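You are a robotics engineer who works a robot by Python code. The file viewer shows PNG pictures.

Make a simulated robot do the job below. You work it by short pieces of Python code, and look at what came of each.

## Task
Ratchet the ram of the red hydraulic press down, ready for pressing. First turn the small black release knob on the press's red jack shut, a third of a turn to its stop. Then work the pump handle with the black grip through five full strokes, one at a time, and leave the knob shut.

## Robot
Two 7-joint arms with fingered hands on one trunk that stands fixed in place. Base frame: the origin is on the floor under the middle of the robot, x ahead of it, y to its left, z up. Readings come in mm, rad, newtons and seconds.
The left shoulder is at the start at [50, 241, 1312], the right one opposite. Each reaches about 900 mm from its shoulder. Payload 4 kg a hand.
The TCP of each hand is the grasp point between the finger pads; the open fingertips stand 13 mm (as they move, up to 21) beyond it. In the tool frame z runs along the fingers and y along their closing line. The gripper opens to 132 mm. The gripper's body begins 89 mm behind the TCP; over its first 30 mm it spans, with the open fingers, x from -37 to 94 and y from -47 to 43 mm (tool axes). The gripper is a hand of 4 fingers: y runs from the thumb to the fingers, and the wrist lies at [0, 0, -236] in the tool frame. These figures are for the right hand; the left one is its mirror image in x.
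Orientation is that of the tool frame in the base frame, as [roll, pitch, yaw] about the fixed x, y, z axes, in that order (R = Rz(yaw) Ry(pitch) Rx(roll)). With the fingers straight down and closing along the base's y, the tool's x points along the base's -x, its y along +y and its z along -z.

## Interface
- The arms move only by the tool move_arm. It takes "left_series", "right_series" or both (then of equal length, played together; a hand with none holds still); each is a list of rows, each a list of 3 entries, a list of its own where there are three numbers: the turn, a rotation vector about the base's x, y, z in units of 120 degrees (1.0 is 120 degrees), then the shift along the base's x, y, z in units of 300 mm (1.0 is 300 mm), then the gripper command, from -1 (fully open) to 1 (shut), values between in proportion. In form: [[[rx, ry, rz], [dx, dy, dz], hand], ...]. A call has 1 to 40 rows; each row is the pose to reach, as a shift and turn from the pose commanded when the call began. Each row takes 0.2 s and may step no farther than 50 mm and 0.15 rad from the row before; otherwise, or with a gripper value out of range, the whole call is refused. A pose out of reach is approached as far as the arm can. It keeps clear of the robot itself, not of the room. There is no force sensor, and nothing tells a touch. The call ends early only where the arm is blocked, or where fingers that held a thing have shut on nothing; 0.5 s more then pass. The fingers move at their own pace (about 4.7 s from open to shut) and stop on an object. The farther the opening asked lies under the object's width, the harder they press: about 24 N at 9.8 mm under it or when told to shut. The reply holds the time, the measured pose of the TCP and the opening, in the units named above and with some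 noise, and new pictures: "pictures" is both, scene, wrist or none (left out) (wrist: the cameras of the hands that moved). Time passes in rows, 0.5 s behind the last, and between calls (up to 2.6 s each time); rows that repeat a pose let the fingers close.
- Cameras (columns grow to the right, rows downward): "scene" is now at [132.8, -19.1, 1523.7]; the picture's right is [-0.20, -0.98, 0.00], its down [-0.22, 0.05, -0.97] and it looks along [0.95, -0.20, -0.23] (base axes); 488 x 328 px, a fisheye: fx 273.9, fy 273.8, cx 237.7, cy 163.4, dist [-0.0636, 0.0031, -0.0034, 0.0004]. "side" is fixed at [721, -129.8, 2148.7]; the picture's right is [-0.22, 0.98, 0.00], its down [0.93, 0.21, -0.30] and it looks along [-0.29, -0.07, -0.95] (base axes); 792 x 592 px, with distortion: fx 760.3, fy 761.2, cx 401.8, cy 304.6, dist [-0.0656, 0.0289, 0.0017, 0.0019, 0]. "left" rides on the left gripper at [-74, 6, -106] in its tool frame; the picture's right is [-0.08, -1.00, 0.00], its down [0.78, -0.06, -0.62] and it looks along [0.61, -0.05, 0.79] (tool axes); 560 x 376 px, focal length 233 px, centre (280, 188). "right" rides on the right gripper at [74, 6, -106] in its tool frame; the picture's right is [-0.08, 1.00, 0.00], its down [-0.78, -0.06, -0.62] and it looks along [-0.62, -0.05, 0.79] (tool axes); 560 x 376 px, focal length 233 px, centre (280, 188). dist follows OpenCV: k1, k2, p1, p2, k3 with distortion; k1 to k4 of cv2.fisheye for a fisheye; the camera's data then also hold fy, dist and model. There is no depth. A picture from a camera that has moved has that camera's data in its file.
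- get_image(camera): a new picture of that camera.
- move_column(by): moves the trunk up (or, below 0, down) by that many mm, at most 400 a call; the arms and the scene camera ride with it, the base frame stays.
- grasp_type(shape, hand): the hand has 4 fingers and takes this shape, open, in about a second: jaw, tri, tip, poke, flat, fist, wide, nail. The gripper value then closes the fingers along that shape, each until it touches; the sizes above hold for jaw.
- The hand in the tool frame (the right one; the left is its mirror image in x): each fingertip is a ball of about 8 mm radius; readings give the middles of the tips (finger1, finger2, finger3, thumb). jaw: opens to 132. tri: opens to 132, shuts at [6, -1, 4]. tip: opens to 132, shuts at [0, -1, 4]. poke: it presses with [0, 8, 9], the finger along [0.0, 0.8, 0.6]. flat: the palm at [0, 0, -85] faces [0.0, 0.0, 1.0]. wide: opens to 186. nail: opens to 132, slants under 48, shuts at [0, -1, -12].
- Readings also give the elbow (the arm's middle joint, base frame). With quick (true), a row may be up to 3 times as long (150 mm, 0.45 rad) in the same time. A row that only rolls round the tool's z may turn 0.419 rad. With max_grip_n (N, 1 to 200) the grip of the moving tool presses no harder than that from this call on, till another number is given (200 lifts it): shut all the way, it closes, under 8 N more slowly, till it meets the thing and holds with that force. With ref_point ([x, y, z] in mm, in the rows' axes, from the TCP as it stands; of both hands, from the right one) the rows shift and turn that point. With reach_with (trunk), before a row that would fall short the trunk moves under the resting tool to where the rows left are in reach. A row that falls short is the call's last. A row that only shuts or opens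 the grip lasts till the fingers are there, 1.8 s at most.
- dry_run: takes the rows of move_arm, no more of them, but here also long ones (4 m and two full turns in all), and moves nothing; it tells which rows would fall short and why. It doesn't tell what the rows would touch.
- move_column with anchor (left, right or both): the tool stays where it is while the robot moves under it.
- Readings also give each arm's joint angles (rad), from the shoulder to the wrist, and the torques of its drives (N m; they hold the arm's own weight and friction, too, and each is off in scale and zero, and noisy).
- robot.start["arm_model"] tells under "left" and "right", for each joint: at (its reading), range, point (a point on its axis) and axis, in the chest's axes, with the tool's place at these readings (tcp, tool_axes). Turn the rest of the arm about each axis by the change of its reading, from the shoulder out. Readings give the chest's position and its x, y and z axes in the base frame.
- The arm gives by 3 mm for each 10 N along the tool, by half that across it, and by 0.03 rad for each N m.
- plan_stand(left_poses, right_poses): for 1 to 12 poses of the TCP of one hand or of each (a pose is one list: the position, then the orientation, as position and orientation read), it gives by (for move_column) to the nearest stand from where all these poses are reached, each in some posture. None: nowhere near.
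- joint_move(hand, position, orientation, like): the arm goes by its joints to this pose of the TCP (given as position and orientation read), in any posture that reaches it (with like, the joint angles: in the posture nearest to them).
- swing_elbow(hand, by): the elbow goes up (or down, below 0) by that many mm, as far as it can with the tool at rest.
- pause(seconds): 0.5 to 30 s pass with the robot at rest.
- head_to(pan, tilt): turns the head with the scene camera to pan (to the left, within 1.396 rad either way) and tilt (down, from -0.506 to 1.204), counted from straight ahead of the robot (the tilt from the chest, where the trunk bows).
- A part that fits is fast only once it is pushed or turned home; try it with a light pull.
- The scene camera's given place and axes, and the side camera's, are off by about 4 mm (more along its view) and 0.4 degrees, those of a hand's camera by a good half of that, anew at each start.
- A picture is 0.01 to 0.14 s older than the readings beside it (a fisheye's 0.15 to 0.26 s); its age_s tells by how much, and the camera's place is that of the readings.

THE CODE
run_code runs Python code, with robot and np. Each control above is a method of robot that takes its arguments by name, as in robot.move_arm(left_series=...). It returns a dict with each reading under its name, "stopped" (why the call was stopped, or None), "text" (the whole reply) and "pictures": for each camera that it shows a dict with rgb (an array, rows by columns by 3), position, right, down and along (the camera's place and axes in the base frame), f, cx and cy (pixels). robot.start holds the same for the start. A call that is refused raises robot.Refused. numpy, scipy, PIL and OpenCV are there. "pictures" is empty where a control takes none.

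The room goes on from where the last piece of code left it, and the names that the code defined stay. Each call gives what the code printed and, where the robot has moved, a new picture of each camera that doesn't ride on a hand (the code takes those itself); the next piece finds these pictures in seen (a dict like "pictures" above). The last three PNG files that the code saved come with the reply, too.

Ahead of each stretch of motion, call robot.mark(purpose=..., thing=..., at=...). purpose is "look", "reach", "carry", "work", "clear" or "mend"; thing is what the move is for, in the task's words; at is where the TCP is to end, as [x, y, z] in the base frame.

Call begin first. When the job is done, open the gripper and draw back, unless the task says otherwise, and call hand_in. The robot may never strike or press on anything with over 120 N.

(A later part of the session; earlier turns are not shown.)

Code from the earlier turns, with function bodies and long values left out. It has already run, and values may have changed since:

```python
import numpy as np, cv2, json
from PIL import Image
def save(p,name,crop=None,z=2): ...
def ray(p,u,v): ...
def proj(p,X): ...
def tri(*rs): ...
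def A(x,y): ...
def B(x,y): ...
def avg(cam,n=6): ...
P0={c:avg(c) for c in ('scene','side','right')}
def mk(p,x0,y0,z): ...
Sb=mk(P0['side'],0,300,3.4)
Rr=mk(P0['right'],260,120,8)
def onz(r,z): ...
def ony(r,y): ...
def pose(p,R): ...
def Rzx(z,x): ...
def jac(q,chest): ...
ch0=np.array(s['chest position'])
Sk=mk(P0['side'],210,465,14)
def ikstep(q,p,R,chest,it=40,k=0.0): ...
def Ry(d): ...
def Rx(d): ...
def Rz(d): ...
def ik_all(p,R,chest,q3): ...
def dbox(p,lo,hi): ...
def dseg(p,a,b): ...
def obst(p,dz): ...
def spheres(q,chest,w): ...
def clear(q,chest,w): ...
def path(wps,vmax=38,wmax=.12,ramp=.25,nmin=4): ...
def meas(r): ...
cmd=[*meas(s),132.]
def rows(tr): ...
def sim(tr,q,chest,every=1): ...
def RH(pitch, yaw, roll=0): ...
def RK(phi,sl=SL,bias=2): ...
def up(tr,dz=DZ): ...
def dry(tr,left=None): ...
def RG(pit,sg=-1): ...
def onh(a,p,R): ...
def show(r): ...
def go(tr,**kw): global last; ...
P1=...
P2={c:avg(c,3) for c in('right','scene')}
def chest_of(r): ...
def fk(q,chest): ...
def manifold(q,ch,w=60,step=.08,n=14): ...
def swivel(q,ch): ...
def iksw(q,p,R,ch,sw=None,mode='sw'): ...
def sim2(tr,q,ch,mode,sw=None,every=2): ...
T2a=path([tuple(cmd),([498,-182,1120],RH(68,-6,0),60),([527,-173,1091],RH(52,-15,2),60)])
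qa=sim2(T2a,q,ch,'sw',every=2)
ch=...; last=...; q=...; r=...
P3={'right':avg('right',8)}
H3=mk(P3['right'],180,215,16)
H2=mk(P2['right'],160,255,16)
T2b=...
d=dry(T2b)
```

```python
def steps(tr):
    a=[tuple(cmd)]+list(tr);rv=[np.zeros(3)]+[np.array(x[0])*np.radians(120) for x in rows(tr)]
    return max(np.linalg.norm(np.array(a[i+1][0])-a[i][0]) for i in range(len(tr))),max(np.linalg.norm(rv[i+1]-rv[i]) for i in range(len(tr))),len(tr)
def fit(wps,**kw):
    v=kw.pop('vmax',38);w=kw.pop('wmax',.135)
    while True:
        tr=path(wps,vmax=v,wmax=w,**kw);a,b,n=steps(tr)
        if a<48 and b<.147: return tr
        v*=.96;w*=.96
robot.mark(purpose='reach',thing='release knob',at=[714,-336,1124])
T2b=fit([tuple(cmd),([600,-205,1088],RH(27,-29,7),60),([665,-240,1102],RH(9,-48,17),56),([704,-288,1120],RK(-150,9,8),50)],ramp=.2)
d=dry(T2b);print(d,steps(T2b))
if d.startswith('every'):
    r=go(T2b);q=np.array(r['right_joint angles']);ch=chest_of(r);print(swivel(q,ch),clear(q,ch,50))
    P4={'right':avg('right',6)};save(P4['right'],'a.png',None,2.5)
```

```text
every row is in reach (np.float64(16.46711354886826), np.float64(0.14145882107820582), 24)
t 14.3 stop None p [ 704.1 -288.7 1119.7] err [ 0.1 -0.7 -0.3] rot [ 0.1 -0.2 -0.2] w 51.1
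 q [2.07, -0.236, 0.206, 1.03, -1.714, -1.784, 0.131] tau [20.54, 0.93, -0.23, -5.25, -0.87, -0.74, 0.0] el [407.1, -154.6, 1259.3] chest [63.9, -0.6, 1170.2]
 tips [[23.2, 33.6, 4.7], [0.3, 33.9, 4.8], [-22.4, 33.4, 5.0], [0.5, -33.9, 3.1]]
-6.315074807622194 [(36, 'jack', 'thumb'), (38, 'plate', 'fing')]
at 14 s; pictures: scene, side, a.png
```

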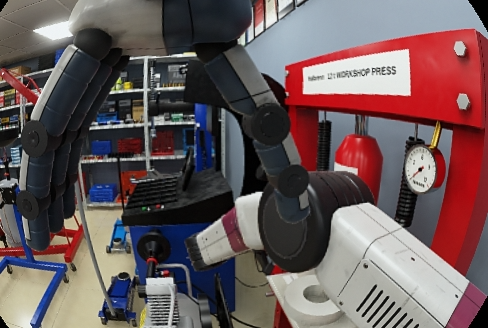

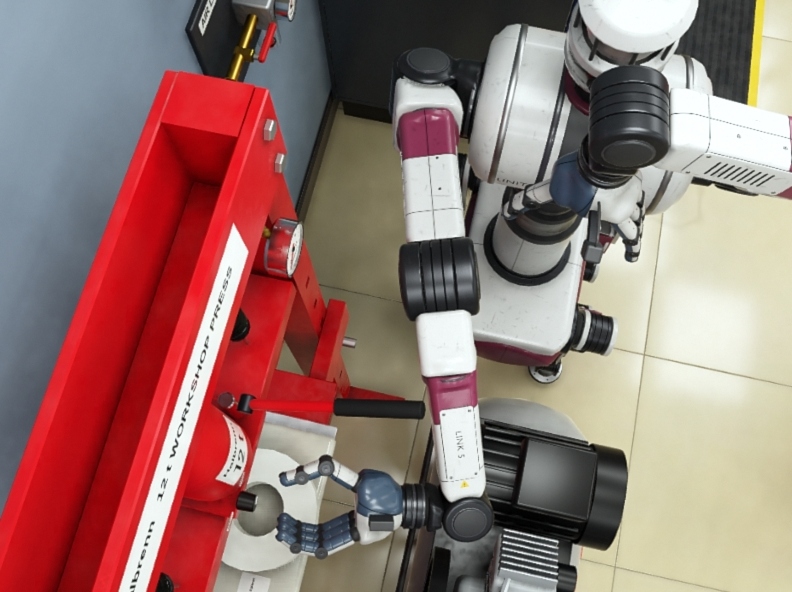

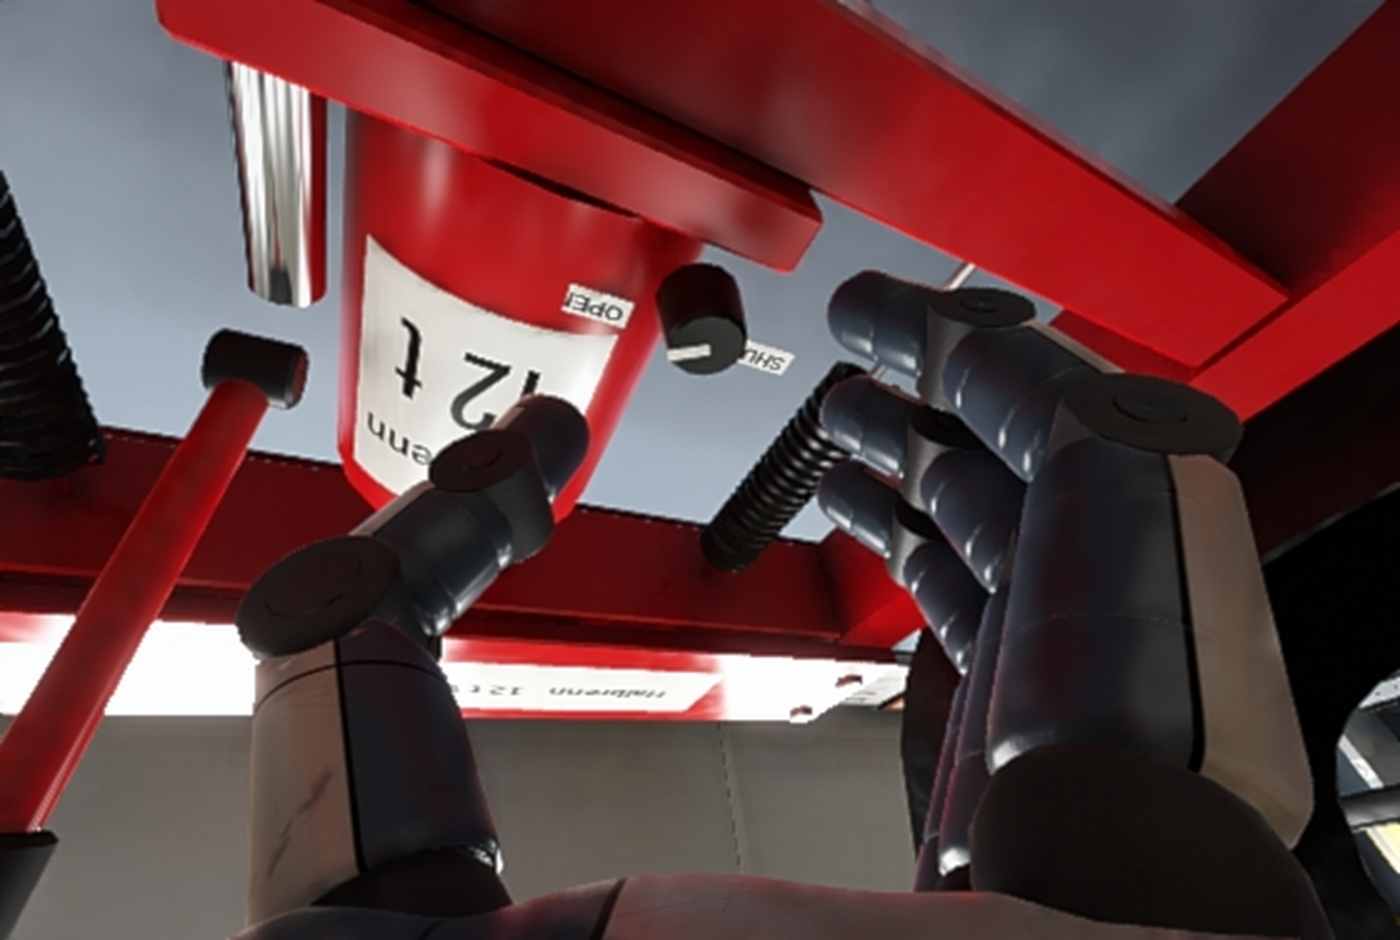

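```python
from PIL import ImageDraw
def circ(c,r,ax=1,n=48):
    t=np.linspace(0,2*np.pi,n);o=np.zeros((n,3));i,j=[k for k in range(3) if k!=ax];o[:,i]=r*np.cos(t);o[:,j]=r*np.sin(t);return np.array(c)+o
def over(p,name,crop,z,curves=(),gain=1.):
    a=(255*(p['rgb']/255.)**(1/gain)).astype(np.uint8)
    im=Image.fromarray(a).crop(crop);im=im.resize((int(im.width*z),int(im.height*z)),Image.LANCZOS);d=ImageDraw.Draw(im)
    for c in curves:
        uv=(proj(p,c)+.5-np.array(crop[:2]))*z
        if len(uv)==1: d.ellipse([uv[0,0]-3,uv[0,1]-3,uv[0,0]+3,uv[0,1]+3],fill=(0,255,0))
        else: d.line([tuple(x) for x in uv],fill=(0,255,0),width=1)
    im.save(name)
kc=[circ([713.7,-331,1124],10.5),circ([713.7,-353,1124],12)]
p,R=meas(last);tips=[[p+R@np.array(t)] for t in last['right_fingertips']]
over(P4['right'],'a.png',(200,70,370,200),8,kc+tips,1.5)
P4['side']=avg('side',4);over(P4['side'],'b.png',(220,450,330,560),9,kc+tips,1.3)
```

```text
at 14 s; pictures: a.png, b.png
```

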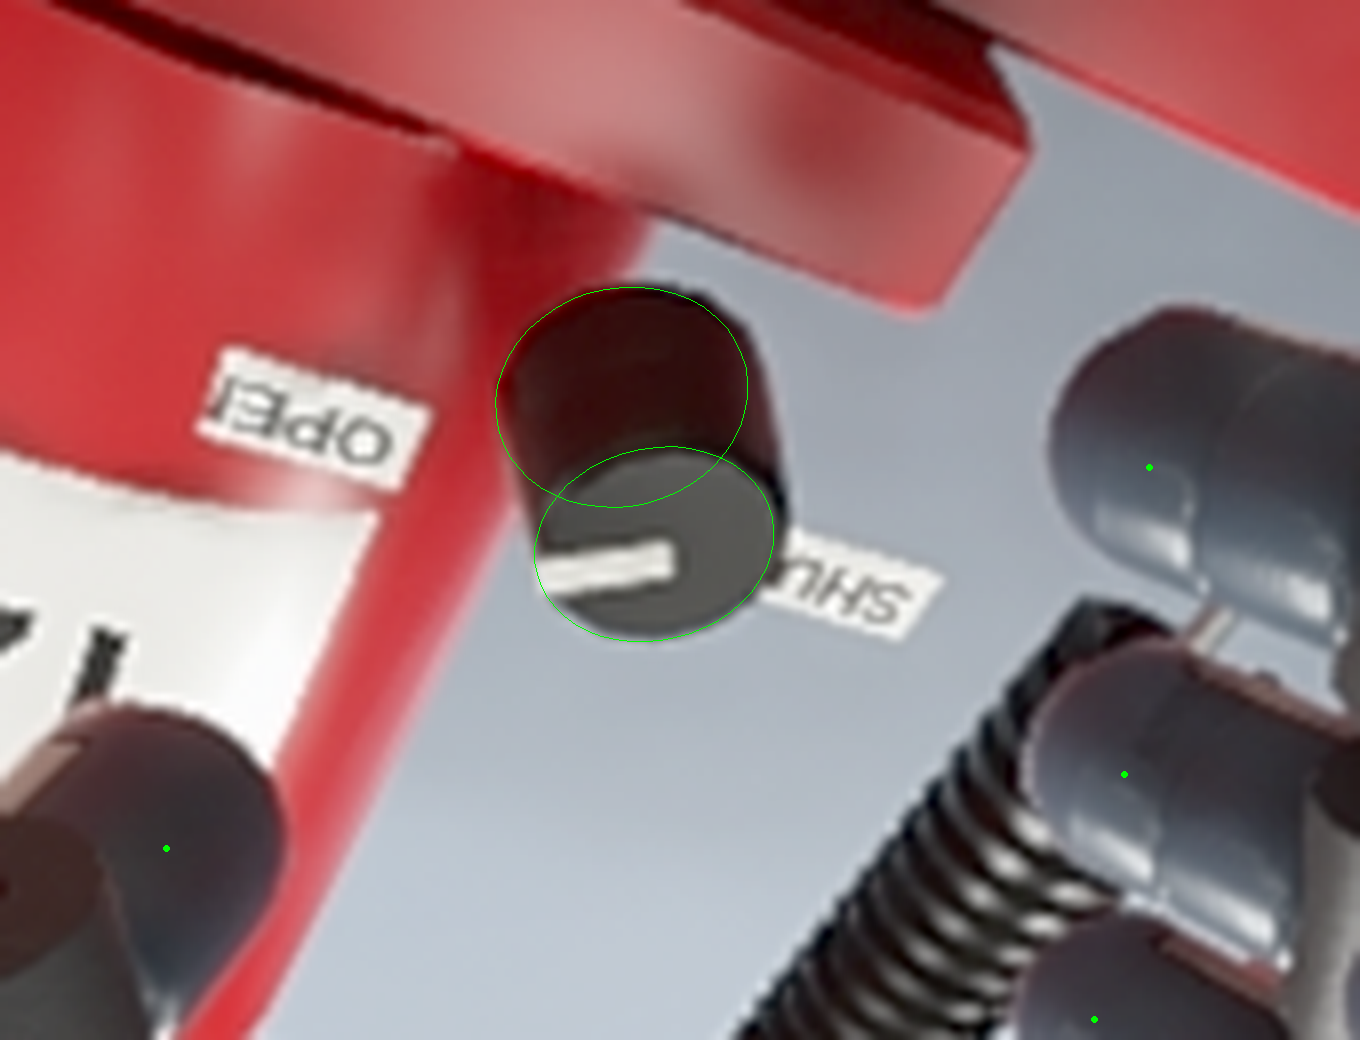

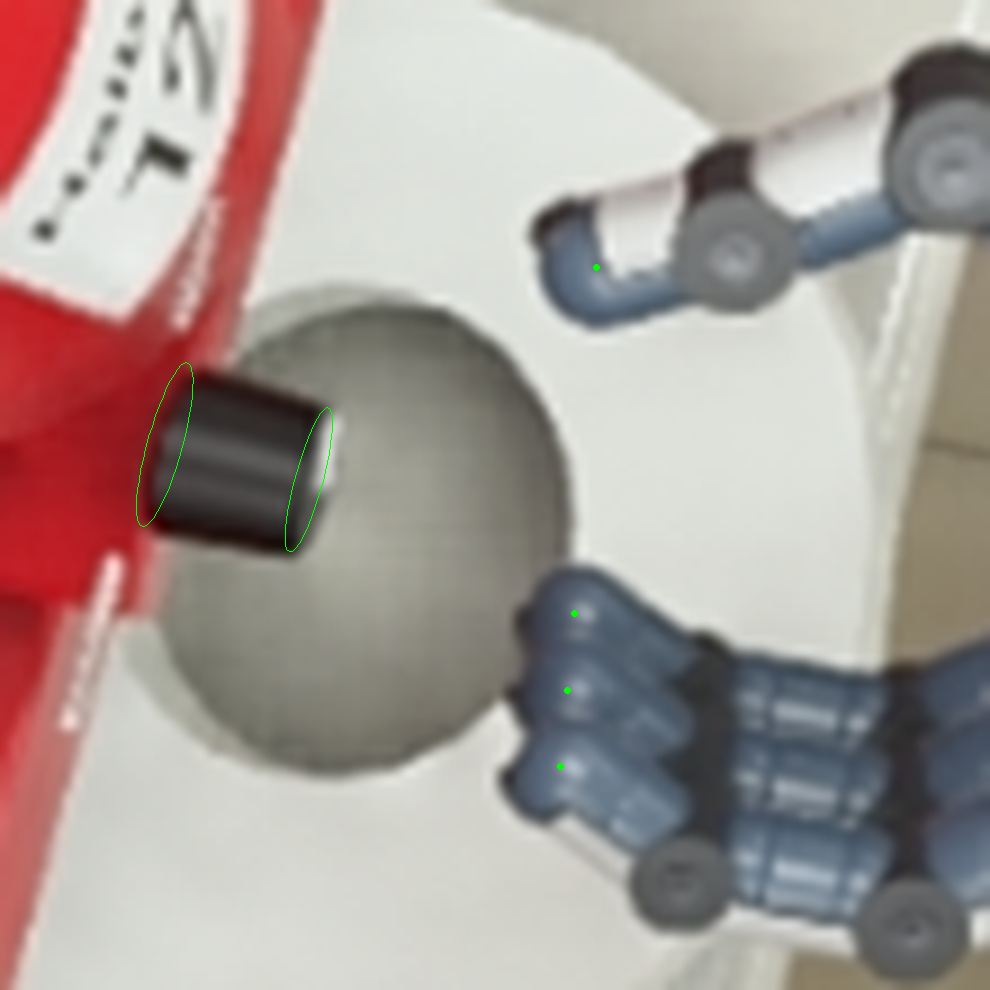

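```python
KC=np.array([714.3,-339.3,1124.]);PIN=np.array([0.2,-0.3,4.0])
def KP(phi,w): R=RK(phi,3,0);return (KC-R@PIN,R,w)
T3=fit([tuple(cmd),([712,-314,1123],RK(-150,5.5,3),44),KP(-150,38)],vmax=14,wmax=.07)
T3c=[KP(-150,10)]
T4=[KP(f,10) for f in np.linspace(-150,-20,14)[1:]]
print(dry(T3+T3c+T4));sim2(T3+T4,q,ch,'j7',every=3)
r=go(T3)
P5={'right':avg('right',2)};p,R=meas(last);tips=[[p+R@np.array(t)] for t in last['right_fingertips']];print(tips)
ok=not r['stopped'] and np.linalg.norm(p-cmd[0])<3
if ok:
    r=go(T3c)
    P5={'right':avg('right',3),'side':avg('side',3)};p,R=meas(last);tips=[[p+R@np.array(t)] for t in last['right_fingertips']]
    over(P5['side'],'b.png',(210,450,320,560),8,tips,1.3)
over(P5['right'],'a.png',(190,80,380,240),6,tips,1.5)
```

```text
every row is in reach
j7 2 [ 713. -317. 1123.] [ 1.99 -0.2   0.2   0.8  -1.68 -1.81 -0.02] el [ 414. -169. 1234.] sw-8 e0 [(9, 'plate', 'fing'), (13, 'jack', 'thumb')]
j7 5 [ 715. -335. 1124.] [ 1.95 -0.17  0.19  0.7  -1.66 -1.81 -0.25] el [ 418. -178. 1223.] sw-8 e0 [(-9, 'plate', 'fing'), (2, 'beam', 'fing')]
j7 8 [ 714. -335. 1124.] [ 1.98 -0.17  0.2   0.74 -1.64 -1.79 -0.76] el [ 416. -179. 1233.] sw-9 e0 [(-9, 'plate', 'fing'), (2, 'jack', 'fing')]
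j7 11 [ 714. -335. 1124.] [ 2.   -0.16  0.21  0.76 -1.63 -1.78 -1.28] el [ 415. -180. 1238.] sw-9 e0 [(-9, 'plate', 'fing'), (-3, 'jack', 'fing')]
j7 14 [ 714. -335. 1124.] [ 2.   -0.16  0.22  0.73 -1.61 -1.78 -1.82] el [ 415. -180. 1237.] sw-9 e0 [(-8, 'plate', 'fing'), (-4, 'jack', 'fing')]
j7 17 [ 714. -335. 1124.] [ 1.98 -0.16  0.22  0.68 -1.6  -1.8  -2.37] el [ 417. -180. 1230.] sw-9 e0 [(-7, 'plate', 'fing'), (-1, 'jack', 'fing')]
t 15.7 stop None p [ 714.3 -335.4 1122.8] err [-0.3 -0.1 -1. ] rot [-0.2 -0.1 -0.1] w 37.6
 q [1.936, -0.178, 0.169, 0.668, -1.648, -1.813, -0.087] tau [22.37, 0.75, -0.25, -5.46, -0.94, -0.53, 0.03] el [422.4, -175.9, 1215.7] chest [63.8, -0.6, 1170.2]
 tips [[22.7, 26.1, 5.5], [-0.1, 25.7, 4.8], [-23.3, 26.0, 4.7], [-0.4, -23.7, 1.7]]
[[array([ 725.787, -342.207, 1090.42 ])], [array([ 736.758, -340.259, 1110.328])], [array([ 748.55 , -338.891, 1130.263])], [array([ 693.986, -337.009, 1135.027])]]
t 17.0 stop None p [ 712.5 -336.5 1124.7] err [-2.1 -1.2  0.9] rot [-0.3 -0.2 -0.2] w 18.7
 q [1.943, -0.176, 0.169, 0.682, -1.648, -1.813, -0.08] tau [21.78, -0.94, 0.64, -5.81, -1.48, 1.71, 0.0] el [418.2, -176.0, 1221.8] chest [62.8, 0.3, 1170.8]
 tips [[22.9, 7.0, 1.2], [0.6, 18.8, 5.2], [-23.3, 6.0, 0.2], [0.1, -15.9, 1.7]]
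at 17 s; pictures: scene, side, b.png, a.png
```

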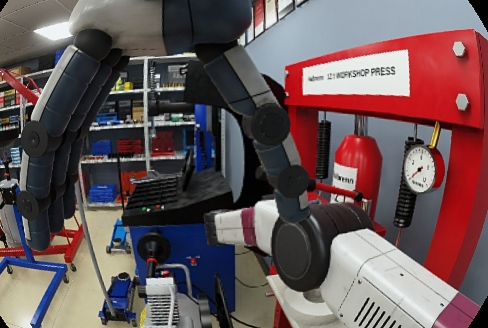

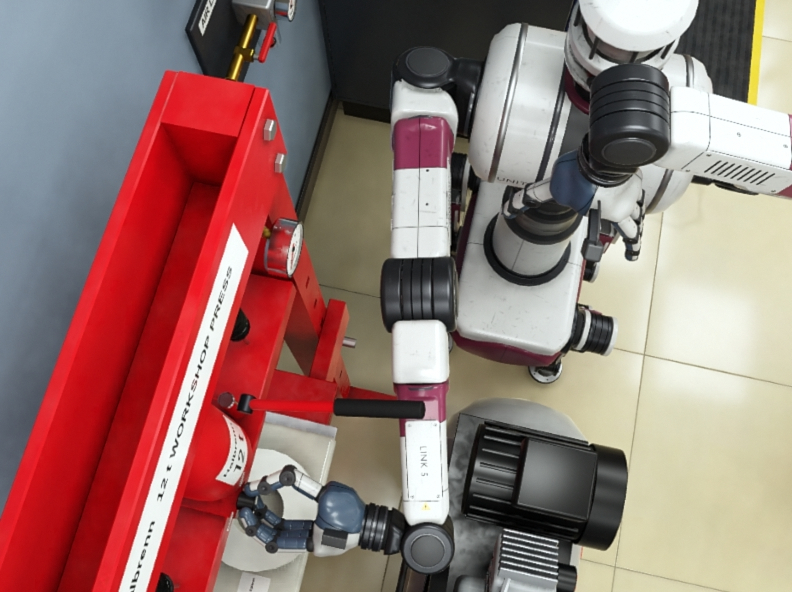

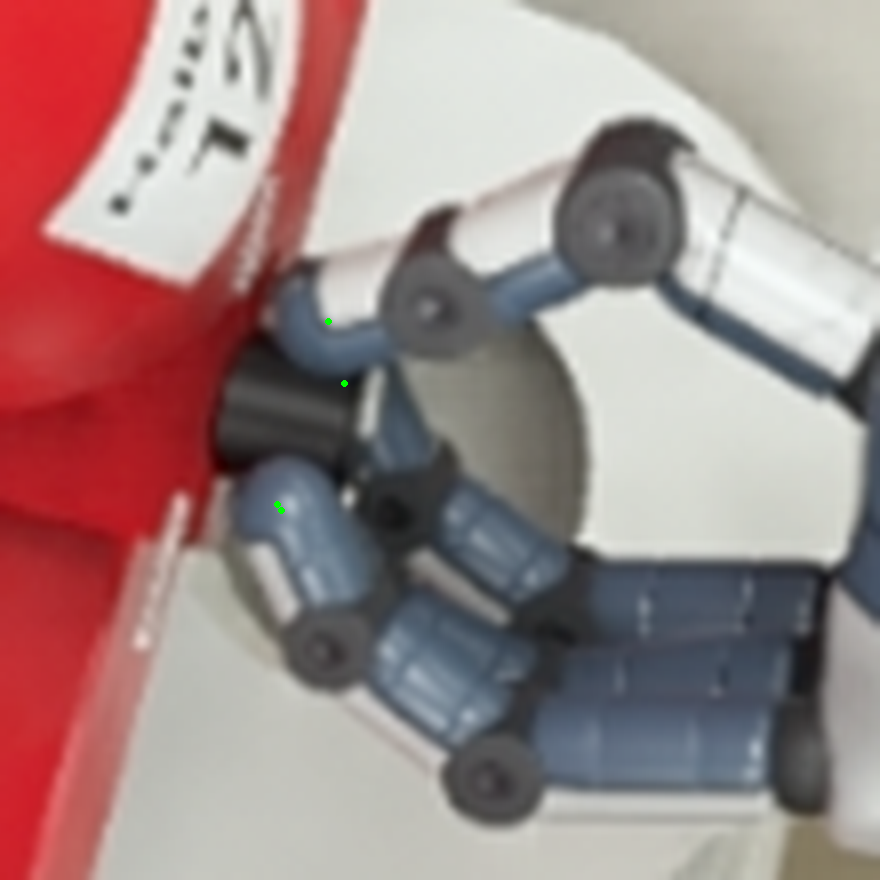

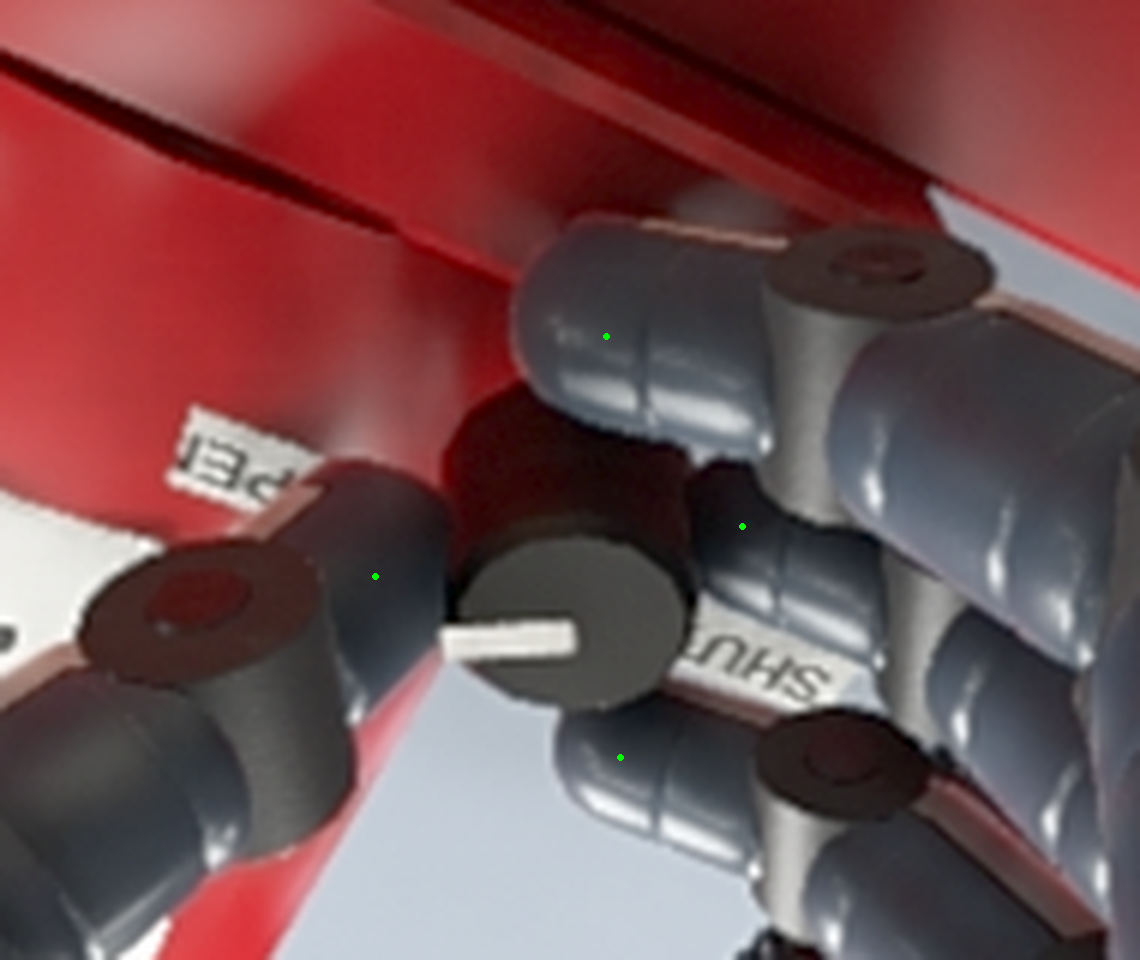

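```python
def ease(n,ramp=.25):
    t=np.linspace(0,1,401);v=np.minimum(1,np.minimum(t,1-t)/ramp);c=np.r_[0,np.cumsum((v[1:]+v[:-1])/2)];c/=c[-1]
    return np.interp(np.arange(1,n+1)/n,t,c)
PIN=np.array([0.2,2.0,4.0])
T4=[KP(-150+126*u,10) for u in ease(20,.2)];print(steps(T4))
robot.mark(purpose='work',thing='release knob',at=T4[-1][0].round().tolist())
r=go(T4)
P6={'right':avg('right',3),'side':avg('side',3)};p,R=meas(last);tips=[[p+R@np.array(t)] for t in last['right_fingertips']]
def pline(a): c=np.array([714.3,-329.8,1124]);return [c,c+14*np.array([np.sin(np.radians(a)),0,np.cos(np.radians(a))])]
over(P6['right'],'a.png',(190,80,380,240),6,[pline(60),pline(-60)],1.5);save(P6['right'],'b.png',None,2)
```

```text
(np.float64(2.3001267359581234), np.float64(0.13744467859455378), 20)
t 21.3 stop None p [ 716.1 -335.  1128.4] err [-0.   0.3  3.6] rot [-0.4 -0.5  0. ] w 14.7
 q [1.972, -0.166, 0.208, 0.663, -1.6, -1.792, -2.304] tau [18.08, 0.79, 0.72, -4.42, 0.39, -0.37, -0.11] el [416.6, -177.1, 1231.1] chest [64.8, 0.5, 1171.4]
 tips [[23.6, 9.3, 3.2], [-0.1, 19.5, 6.0], [-22.1, 9.3, 2.8], [-0.3, -16.9, 3.8]]
at 21 s; pictures: scene, side, a.png, b.png
```

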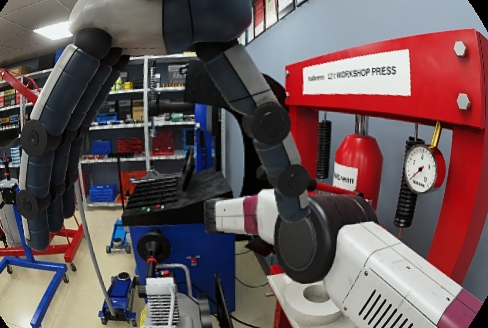

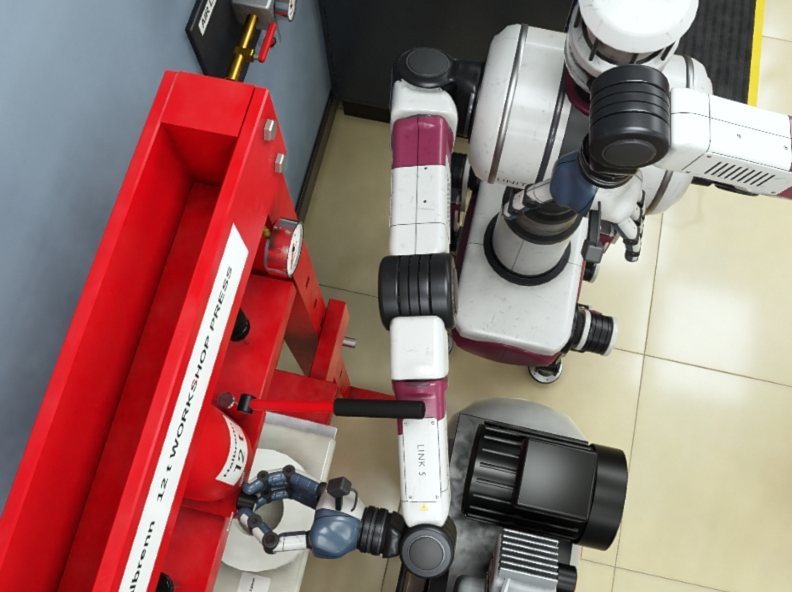

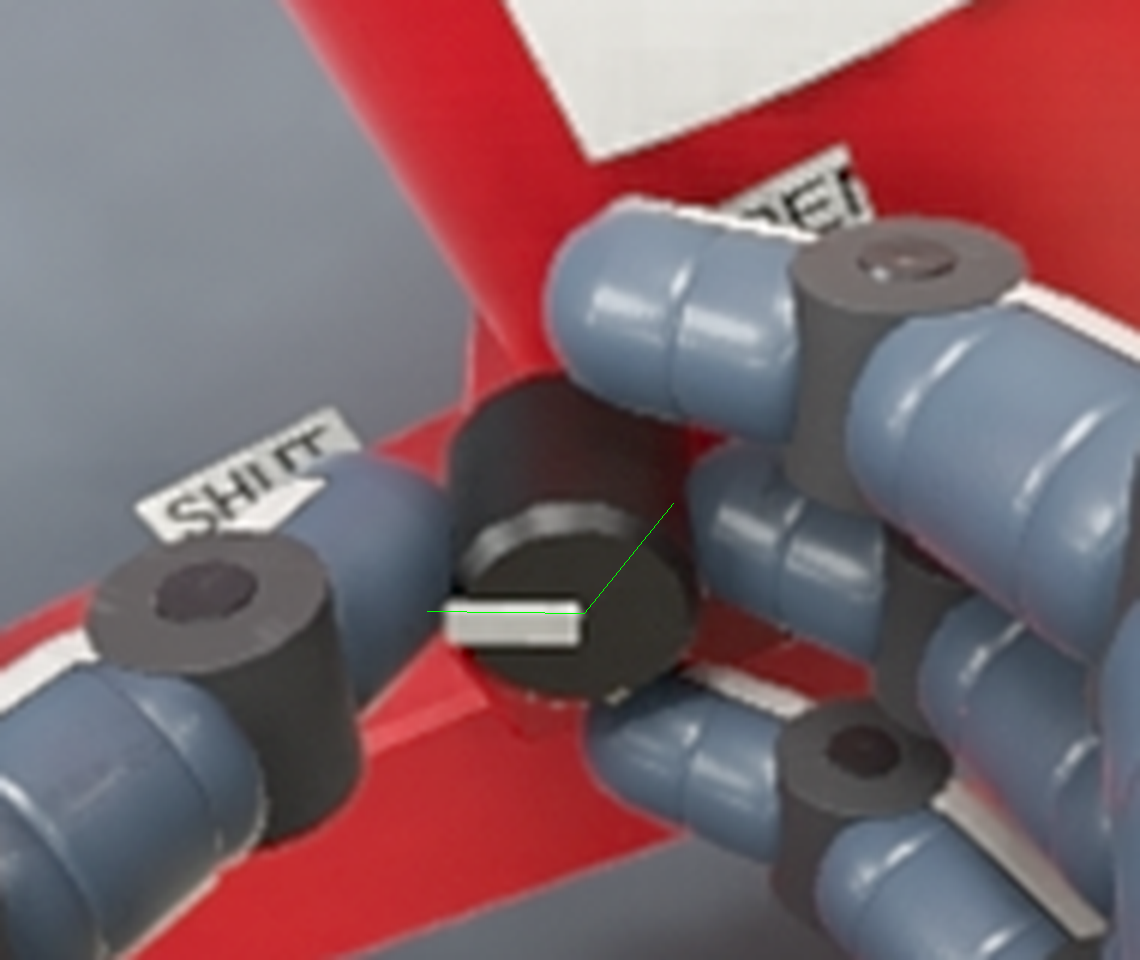

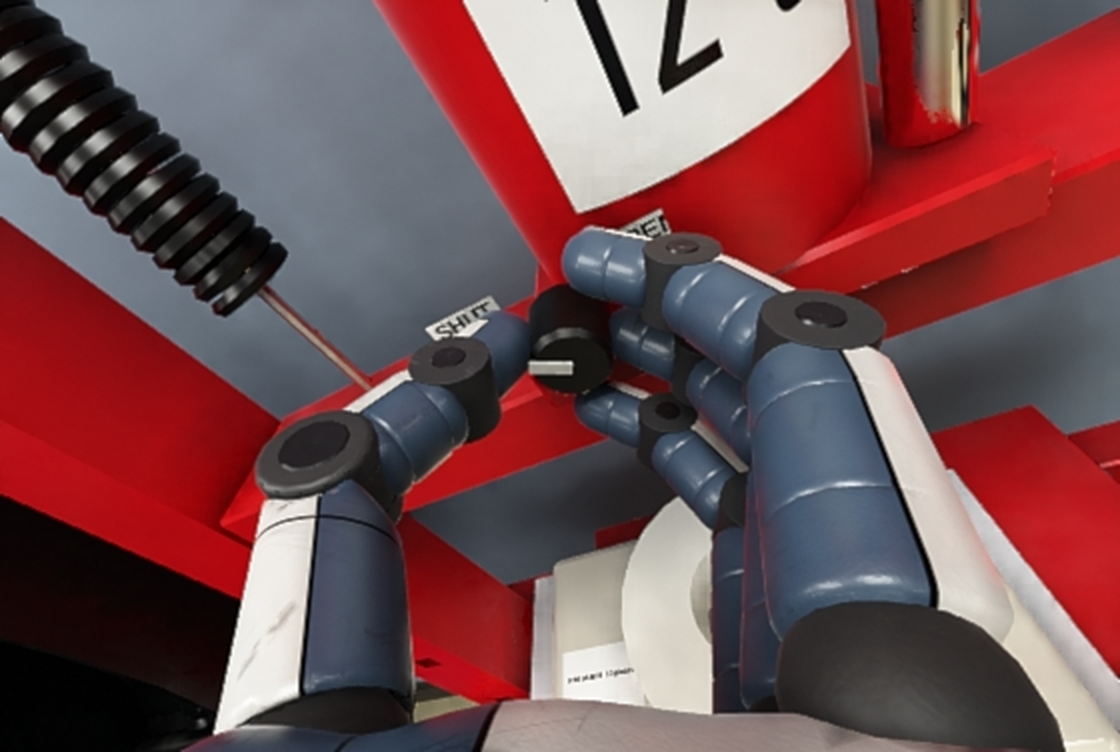

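```python
def pang(p,seed):
    a=p['rgb'].astype(float).mean(2)
    g=np.arange(-16,16.01,.2);X,Z=np.meshgrid(g,g);c=ony(ray(p,*seed),-329.6)
    uv=proj(p,np.stack([c[0]+X.ravel(),np.full(X.size,-329.6),c[2]+Z.ravel()],1)).astype(np.float32)
    im=cv2.remap(a.astype(np.float32),uv[:,0].reshape(X.shape),uv[:,1].reshape(X.shape),cv2.INTER_CUBIC)
    m=(im>im[80,80]*.7).astype(np.uint8);n,l=cv2.connectedComponents(m);m=l==l[80,80]
    xy=np.stack([X[m],Z[m]],1);ev,V=np.linalg.eigh(np.cov(xy.T));v=V[:,1]*np.sign(V[1,1])
    return round(np.degrees(np.arctan2(v[0],v[1])),1),np.sqrt(ev*12).round(1)
print(pang(P4['right'],(200+610/8-.5,70+568/8-.5)),pang(P5['right'],(190+510/6-.5,80+641/6-.5)),pang(P6['right'],(190+512/6-.5,80+626/6-.5)))
H4=mk(P4['right'],0,0,2.5);H1=mk(P1['right'],0,0,2);Sp=mk(P0['side'],205,380,14)
print('pivot',tri(H4(254,368),Sp(583,335),Rr(158,307)))
print('gripin',tri(Sb(1142,363),Rr(610,303),H1(522,398)))
print('tip',tri(Sb(1438,373),Rr(1092,298)))
PV=tri(H4(254,368),Sp(583,335),Rr(158,307))[0];TIP=tri(Sb(1438,373),Rr(1092,298))[0];hd=(TIP-PV)/np.linalg.norm(TIP-PV);print(hd,np.linalg.norm(TIP-PV),np.degrees(np.arctan2(hd[2],hd[1])))
def hcirc(s_,r,a=0):
    h=Rx(a)@hd;u=np.cross(h,[0,0,1.]);u/=np.linalg.norm(u);v=np.cross(h,u);t=np.linspace(0,2*np.pi,40)[:,None];return PV+h*s_+r*(np.cos(t)*u+np.sin(t)*v)
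def hmodel(a=0): return [PV+np.linspace(0,233,20)[:,None]*(Rx(a)@hd),hcirc(123,11.5,a),hcirc(233,11.5,a)]
over(P1['right'],'a.png',(130,140,400,260),5,hmodel(),1.6)
over(P0['side'],'b.png',(220,370,450,450),6,hmodel(),1.3)
over(P4['right'],'c.png',(0,110,160,376),4,[hmodel()[0][:13],hmodel()[1]],1.3)
```

```text
(np.float64(-89.2), array([17.4, 28.2])) (np.float64(26.1), array([14.2, 19.4])) (np.float64(61.2), array([ 4.6, 11.9]))
pivot (array([ 598.024, -359.42 , 1197.402]), [0.9488535096922593, 0.7365815965808976, 0.25472426184988595])
gripin (array([ 582.581, -243.997, 1235.867]), [0.42045676136669075, 1.3823972392091077, 1.7474290554699743])
tip (array([ 569.003, -139.644, 1271.691]), [0.0962867172356097, 0.09628671723563852])
[-0.124  0.94   0.318] 233.80026945913153 18.676516803382615
at 21 s; pictures: a.png, b.png, c.png
```

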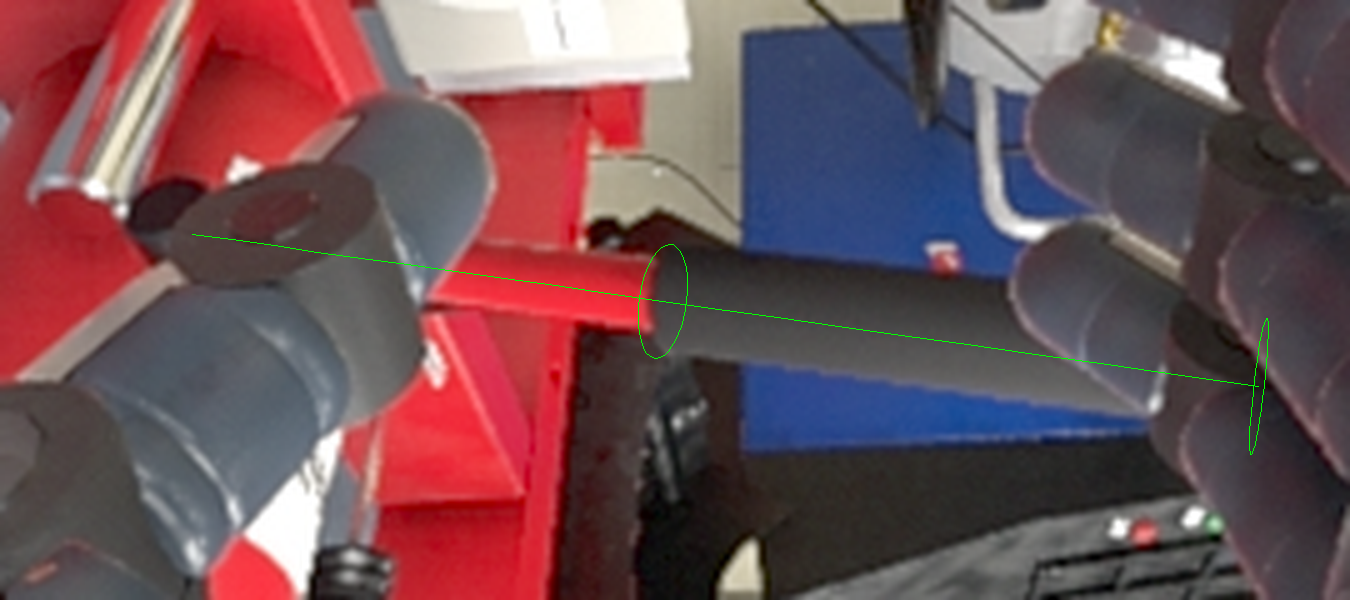

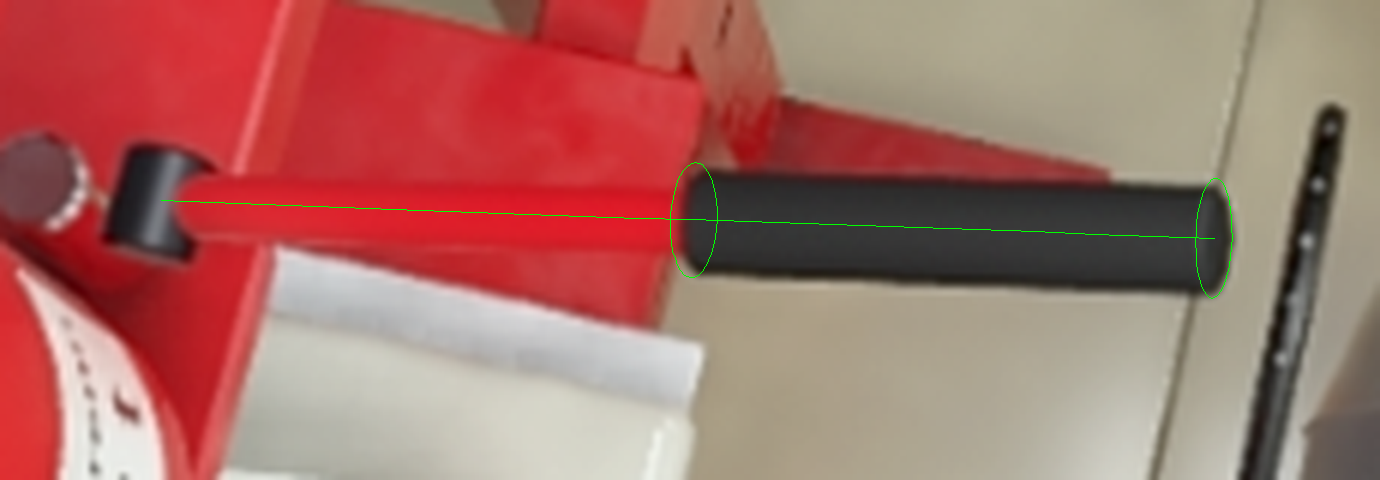

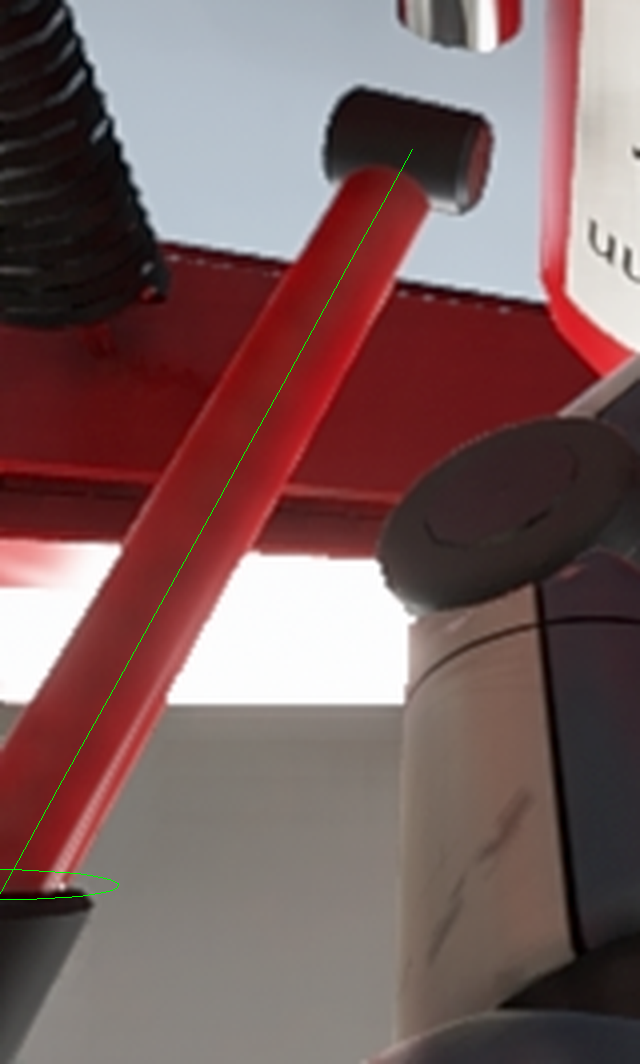

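```python
for p_,f_,a_,b_ in((P4['right'],mk(P4['right'],200,70,8),(672,559),(548,579)),(P5['right'],mk(P5['right'],190,80,6),(575,637),(445,644)),(P6['right'],mk(P6['right'],190,80,6),(578,626),(448,626))):
    d=ony(f_(*b_),-329.6)-ony(f_(*a_),-329.6);print('pointer',np.degrees(np.arctan2(d[0],d[2])))
q=np.array(last['right_joint angles']);ch=chest_of(last)
G=PV+hd*188
def RGo(pit,ob): return RG(pit,-1)@Ry(ob)
Rg=RGo(27,10);print(Rg,G,G-236*Rg[:,2])
rel=KP(-24,40)
Rb=RH(48,-10,75);print(Rb)
Pb=np.array([508,-185,1092.])
T5=fit([rel,([706,-295,1122],RK(-26,3,9),52),([660,-245,1108],RH(12,-52,125),60),([585,-208,1092],RH(28,-28,100),60),(Pb,Rb,60)],ramp=.2)
print(steps(T5),dry(T5))
for m in('sw','j7'): qb=sim2(T5,q,ch,m,every=3)
print('column')
qq=qb
for u in(.33,.66,1):
    c=ch*(1-u)+np.r_[ch0,0,0,0]*u;qq=sim2([(Pb+[0,0,142*u],Rb,60)],qq,c,'j7')
T6=path([(Pb+[0,0,142],Rb,60),(G-Rg[:,2]*55,Rg,60),(G-Rg[:,2]*3,Rg,50)])
qg=sim2(T6,qq,ch0,'j7')
sim2([(*onh(a,G,Rg),22) for a in(-10,-20,-30,-40,-50,-60)],qg,ch0,'j7',every=1)
```

```text
[-0.237 -0.841 -0.487]] [ 574.688 -182.697 1257.138] [ 369.733 -204.99  1371.998]
[[-0.022  0.752  0.659]
 [ 0.985  0.13  -0.116]
 [-0.173  0.646 -0.743]]
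(np.float64(16.82736380172086), np.float64(0.14340596316208362), 36) right hand would fall short: row 18, 19, 20, 21, 22, 23, 24, 25, 26, 27, 28, 29, 30, 31, 32, 33, 34, 35, 36 (row 18: the arm would meet the robot's body; short by 6.0 mm and 0.122 rad; another posture of the arm reaches the last pose; with reach_with the robot looks for a place from which the rows are in reach)
sw 2 [ 712. -317. 1124.] [ 2.06 -0.18  0.23  0.85 -1.59 -1.76 -2.19] el [ 410. -173. 1258.] sw-9 e0 [(7, 'jack', 'fing'), (8, 'plate', 'fing')]
sw 5 [ 700. -272. 1120.] [ 2.2  -0.22  0.29  1.15 -1.62 -1.68 -2.03] el [ 392. -157. 1301.] sw-9 e0 [(26, 'left', 'upper'), (30, 'handle', 'fore')]
sw 8 [ 690. -235. 1117.] [ 2.29 -0.25  0.35  1.36 -1.67 -1.61 -2.1 ] el [ 375. -146. 1329.] sw-9 e0 [(9, 'left', 'upper'), (47, 'handle', 'cam')]
sw 11 [ 685. -229. 1116.] [ 2.35 -0.24  0.37  1.46 -1.69 -1.55 -2.4 ] el [ 365. -149. 1346.] sw-9 e0 [(5, 'left', 'upper'), (54, 'handle', 'cam')]
sw 14 [ 679. -237. 1114.] [ 2.4  -0.21  0.38  1.55 -1.71 -1.49 -2.78] el [ 358. -159. 1362.] sw-9 e0 [(11, 'left', 'upper'), (55, 'handle', 'fore')]
sw 17 [ 666. -245. 1110.] [ 2.55 -0.4   0.17  1.75 -1.59 -1.14 -3.  ] el [ 314. -102. 1385.] sw10 e10 [(-51, 'left', 'upper'), (53, 'plate', 'fing')]
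sw 20 [ 640. -238. 1103.] [ 2.69 -0.4   0.18  2.03 -1.84 -0.95 -3.  ] el [ 283. -102. 1414.] sw13 e23 [(-42, 'left', 'fore'), (49, 'plate', 'fing')]
sw 23 [ 605. -218. 1095.] [ 2.86 -0.4   0.18  2.24 -2.12 -0.72 -3.  ] el [ 239. -102. 1444.] sw16 e18 [(-33, 'left', 'fore'), (59, 'handle', 'fing')]
sw 26 [ 568. -201. 1091.] [ 2.97 -0.4   0.16  2.34 -2.44 -0.52 -3.  ] el [ 208. -102. 1459.] sw19 e15 [(-19, 'left', 'fore'), (75, 'handle', 'fing')]
sw 29 [ 535. -191. 1090.] [ 2.97 -0.37  0.12  2.37 -2.78 -0.41 -3.  ] el [ 210. -114. 1464.] sw18 e39 [(-4, 'left', 'fore'), (94, 'handle', 'fing')]
sw 32 [ 515. -186. 1092.] [ 2.97 -0.4   0.14  2.38 -2.86 -0.35 -3.  ] el [ 208. -103. 1459.] sw19 e59 [(-12, 'left', 'fore'), (116, 'handle', 'fing')]
sw 35 [ 508. -185. 1092.] [ 2.97 -0.4   0.16  2.39 -2.86 -0.35 -3.  ] el [ 208. -102. 1459.] sw19 e67 [(-12, 'left', 'fore'), (124, 'bed', 'thumb')]
j7 2 [ 712. -317. 1124.] [ 2.06 -0.18  0.24  0.85 -1.6  -1.76 -2.19] el [ 411. -173. 1258.] sw-9 e0 [(7, 'jack', 'fing'), (8, 'plate', 'fing')]
j7 5 [ 700. -272. 1120.] [ 2.2  -0.22  0.3   1.15 -1.63 -1.69 -2.03] el [ 392. -158. 1301.] sw-9 e0 [(27, 'left', 'upper'), (29, 'handle', 'fore')]
j7 8 [ 690. -235. 1117.] [ 2.29 -0.25  0.35  1.36 -1.68 -1.61 -2.1 ] el [ 375. -147. 1329.] sw-9 e0 [(9, 'left', 'upper'), (47, 'handle', 'cam')]
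j7 11 [ 685. -229. 1116.] [ 2.35 -0.24  0.37  1.46 -1.69 -1.55 -2.4 ] el [ 366. -149. 1346.] sw-9 e0 [(6, 'left', 'upper'), (54, 'handle', 'cam')]
j7 14 [ 679. -237. 1114.] [ 2.4  -0.21  0.37  1.55 -1.7  -1.49 -2.78] el [ 358. -158. 1362.] sw-9 e0 [(10, 'left', 'upper'), (56, 'handle', 'fore')]
j7 17 [ 666. -245. 1110.] [ 2.55 -0.4   0.17  1.75 -1.59 -1.14 -3.  ] el [ 314. -102. 1385.] sw10 e10 [(-51, 'left', 'upper'), (53, 'plate', 'fing')]
j7 20 [ 640. -238. 1103.] [ 2.69 -0.4   0.18  2.03 -1.84 -0.95 -3.  ] el [ 283. -102. 1414.] sw13 e23 [(-42, 'left', 'fore'), (49, 'plate', 'fing')]
j7 23 [ 605. -218. 1095.] [ 2.86 -0.4   0.18  2.24 -2.12 -0.72 -3.  ] el [ 239. -102. 1444.] sw16 e18 [(-33, 'left', 'fore'), (59, 'handle', 'fing')]
j7 26 [ 568. -201. 1091.] [ 2.97 -0.4   0.16  2.34 -2.44 -0.52 -3.  ] el [ 208. -102. 1459.] sw19 e15 [(-19, 'left', 'fore'), (75, 'handle', 'fing')]
j7 29 [ 535. -191. 1090.] [ 2.97 -0.37  0.12  2.37 -2.78 -0.41 -3.  ] el [ 210. -114. 1464.] sw18 e39 [(-4, 'left', 'fore'), (94, 'handle', 'fing')]
j7 32 [ 515. -186. 1092.] [ 2.97 -0.4   0.14  2.38 -2.86 -0.35 -3.  ] el [ 208. -103. 1459.] sw19 e59 [(-12, 'left', 'fore'), (116, 'handle', 'fing')]
j7 35 [ 508. -185. 1092.] [ 2.97 -0.4   0.16  2.39 -2.86 -0.35 -3.  ] el [ 208. -102. 1459.] sw19 e67 [(-12, 'left', 'fore'), (124, 'bed', 'thumb')]
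column
j7 0 [ 508. -185. 1139.] [ 2.97 -0.4   0.16  2.34 -2.86 -0.23 -3.  ] el [ 184. -102. 1512.] sw20 e50 [(-13, 'left', 'fore'), (73, 'handle', 'fing')]
j7 0 [ 508. -185. 1186.] [ 2.97 -0.4   0.16  2.31 -2.86 -0.15 -3.  ] el [ 160. -102. 1564.] sw20 e34 [(-11, 'left', 'fore'), (33, 'handle', 'fing')]
j7 0 [ 508. -185. 1234.] [ 2.97 -0.4   0.16  2.3  -2.86 -0.09 -3.  ] el [ 135. -102. 1617.] sw21 e33 [(-12, 'left', 'fore'), (12, 'handle', 'fing')]
j7 1 [ 505. -185. 1237.] [ 2.97 -0.4   0.17  2.32 -2.86 -0.12 -3.  ] el [ 135. -102. 1617.] sw21 e38 [(-10, 'left', 'fore'), (16, 'handle', 'fing')]
j7 3 [ 494. -187. 1245.] [ 2.97 -0.4   0.2   2.39 -2.86 -0.24 -3.  ] el [ 135. -101. 1616.] sw20 e60 [(2, 'left', 'fore'), (29, 'handle', 'fing')]
j7 5 [ 477. -189. 1260.] [ 2.97 -0.4   0.26  2.51 -2.86 -0.45 -3.  ] el [ 134. -100. 1616.] sw19 e109 [(29, 'left', 'fore'), (53, 'handle', 'fing')]
j7 7 [ 454. -192. 1279.] [ 2.97 -0.4   0.29  2.51 -2.86 -0.47 -3.  ] el [ 134.  -99. 1615.] sw19 e184 [(29, 'left', 'fore'), (54, 'handle', 'fing')]
j7 9 [ 429. -195. 1300.] [ 2.97 -0.4   0.33  2.51 -2.86 -0.49 -3.  ] el [ 133.  -98. 1615.] sw18 e270 [(30, 'left', 'fore'), (57, 'handle', 'fing')]
j7 11 [ 409. -198. 1319.] [ 2.97 -0.4   0.36  2.51 -2.86 -0.51 -3.  ] el [ 133.  -97. 1615.] sw17 e351 [(32, 'left', 'fore'), (61, 'handle', 'fing')]
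j7 13 [ 393. -200. 1334.] [ 2.97 -0.4   0.4   2.51 -2.86 -0.53 -3.  ] el [ 132.  -96. 1614.] sw17 e425 [(35, 'left', 'fore'), (68, 'handle', 'fing')]
j7 15 [ 384. -202. 1345.] [ 2.97 -0.4   0.44  2.51 -2.86 -0.54 -3.  ] el [ 132.  -95. 1614.] sw16 e490 [(38, 'left', 'fore'), (78, 'handle', 'fing')]
j7 17 [ 383. -202. 1351.] [ 2.97 -0.4   0.47  2.51 -2.86 -0.55 -3.  ] el [ 131.  -94. 1614.] sw15 e546 [(41, 'left', 'fore'), (89, 'handle', 'fing')]
j7 19 [ 391. -202. 1351.] [ 2.97 -0.4   0.5   2.51 -2.86 -0.58 -3.  ] el [ 131.  -94. 1614.] sw15 e596 [(44, 'left', 'fore'), (95, 'handle', 'fing')]
j7 21 [ 410. -200. 1344.] [ 2.97 -0.4   0.45  2.51 -2.86 -0.7  -3.  ] el [ 132.  -95. 1614.] sw16 e667 [(39, 'left', 'fore'), (61, 'handle', 'fing')]
j7 23 [ 441. -197. 1330.] [ 2.97 -0.4   0.35  2.51 -2.86 -0.92 -3.  ] el [ 133.  -97. 1615.] sw18 e748 [(31, 'left', 'fore'), (34, 'handle', 'fing')]
j7 25 [ 482. -193. 1308.] [ 2.97 -0.4   0.33  2.51 -2.86 -0.96 -3.  ] el [ 133.  -98. 1615.] sw18 e774 [(31, 'left', 'fore'), (39, 'handle', 'fing')]
j7 27 [ 523. -188. 1286.] [ 2.97 -0.4   0.36  2.51 -2.86 -0.91 -3.  ] el [ 133.  -97. 1615.] sw18 e770 [(32, 'left', 'fore'), (32, 'handle', 'fing')]
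j7 29 [ 554. -185. 1269.] [ 2.97 -0.4   0.37  2.51 -2.86 -0.87 -3.  ] el [ 133.  -97. 1615.] sw17 e764 [(29, 'handle', 'fing'), (32, 'left', 'fore')]
j7 31 [ 570. -183. 1260.] [ 2.97 -0.4   0.37  2.51 -2.86 -0.86 -3.  ] el [ 133.  -97. 1615.] sw17 e761 [(29, 'handle', 'fing'), (33, 'left', 'fore')]
j7 32 [ 572. -183. 1259.] [ 2.97 -0.4   0.37  2.51 -2.86 -0.86 -3.  ] el [ 133.  -97. 1615.] sw17 e760 [(29, 'handle', 'fing'), (33, 'left', 'fore')]
j7 0 [ 575. -175. 1226.] [ 2.97 -0.4   0.68  2.51 -2.86 -0.28 -3.  ] el [ 128.  -89. 1612.] sw11 e606 [(63, 'left', 'fore'), (212, 'handle', 'fing')]
j7 1 [ 575. -173. 1193.] [ 1.82 -0.4   2.57  2.51 -2.86  2.01 -2.35] el [ 344.  -92. 1415.] sw-99 e462 [(-21, 'left', 'fore'), (165, 'top', 'upper')]
j7 2 [ 575. -177. 1161.] [ 1.8  -0.4   2.57  2.51 -2.86  2.01 -2.46] el [ 347.  -92. 1407.] sw-101 e461 [(-14, 'left', 'fore'), (165, 'top', 'upper')]
j7 3 [ 575. -186. 1130.] [ 1.78 -0.4   2.57  2.51 -2.86  2.01 -2.57] el [ 348.  -92. 1401.] sw-103 e460 [(-9, 'left', 'fore'), (164, 'top', 'upper')]
j7 4 [ 575. -200. 1100.] [ 1.76 -0.4   2.57  2.51 -2.86  2.01 -2.68] el [ 350.  -92. 1397.] sw-104 e459 [(-7, 'left', 'fore'), (164, 'top', 'upper')]
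j7 5 [ 575. -219. 1074.] [ 1.76 -0.4   2.57  2.51 -2.86  2.01 -2.79] el [ 350.  -92. 1396.] sw-104 e458 [(-7, 'left', 'fore'), (164, 'top', 'upper')]
at 21 s; pictures: scene, side
```

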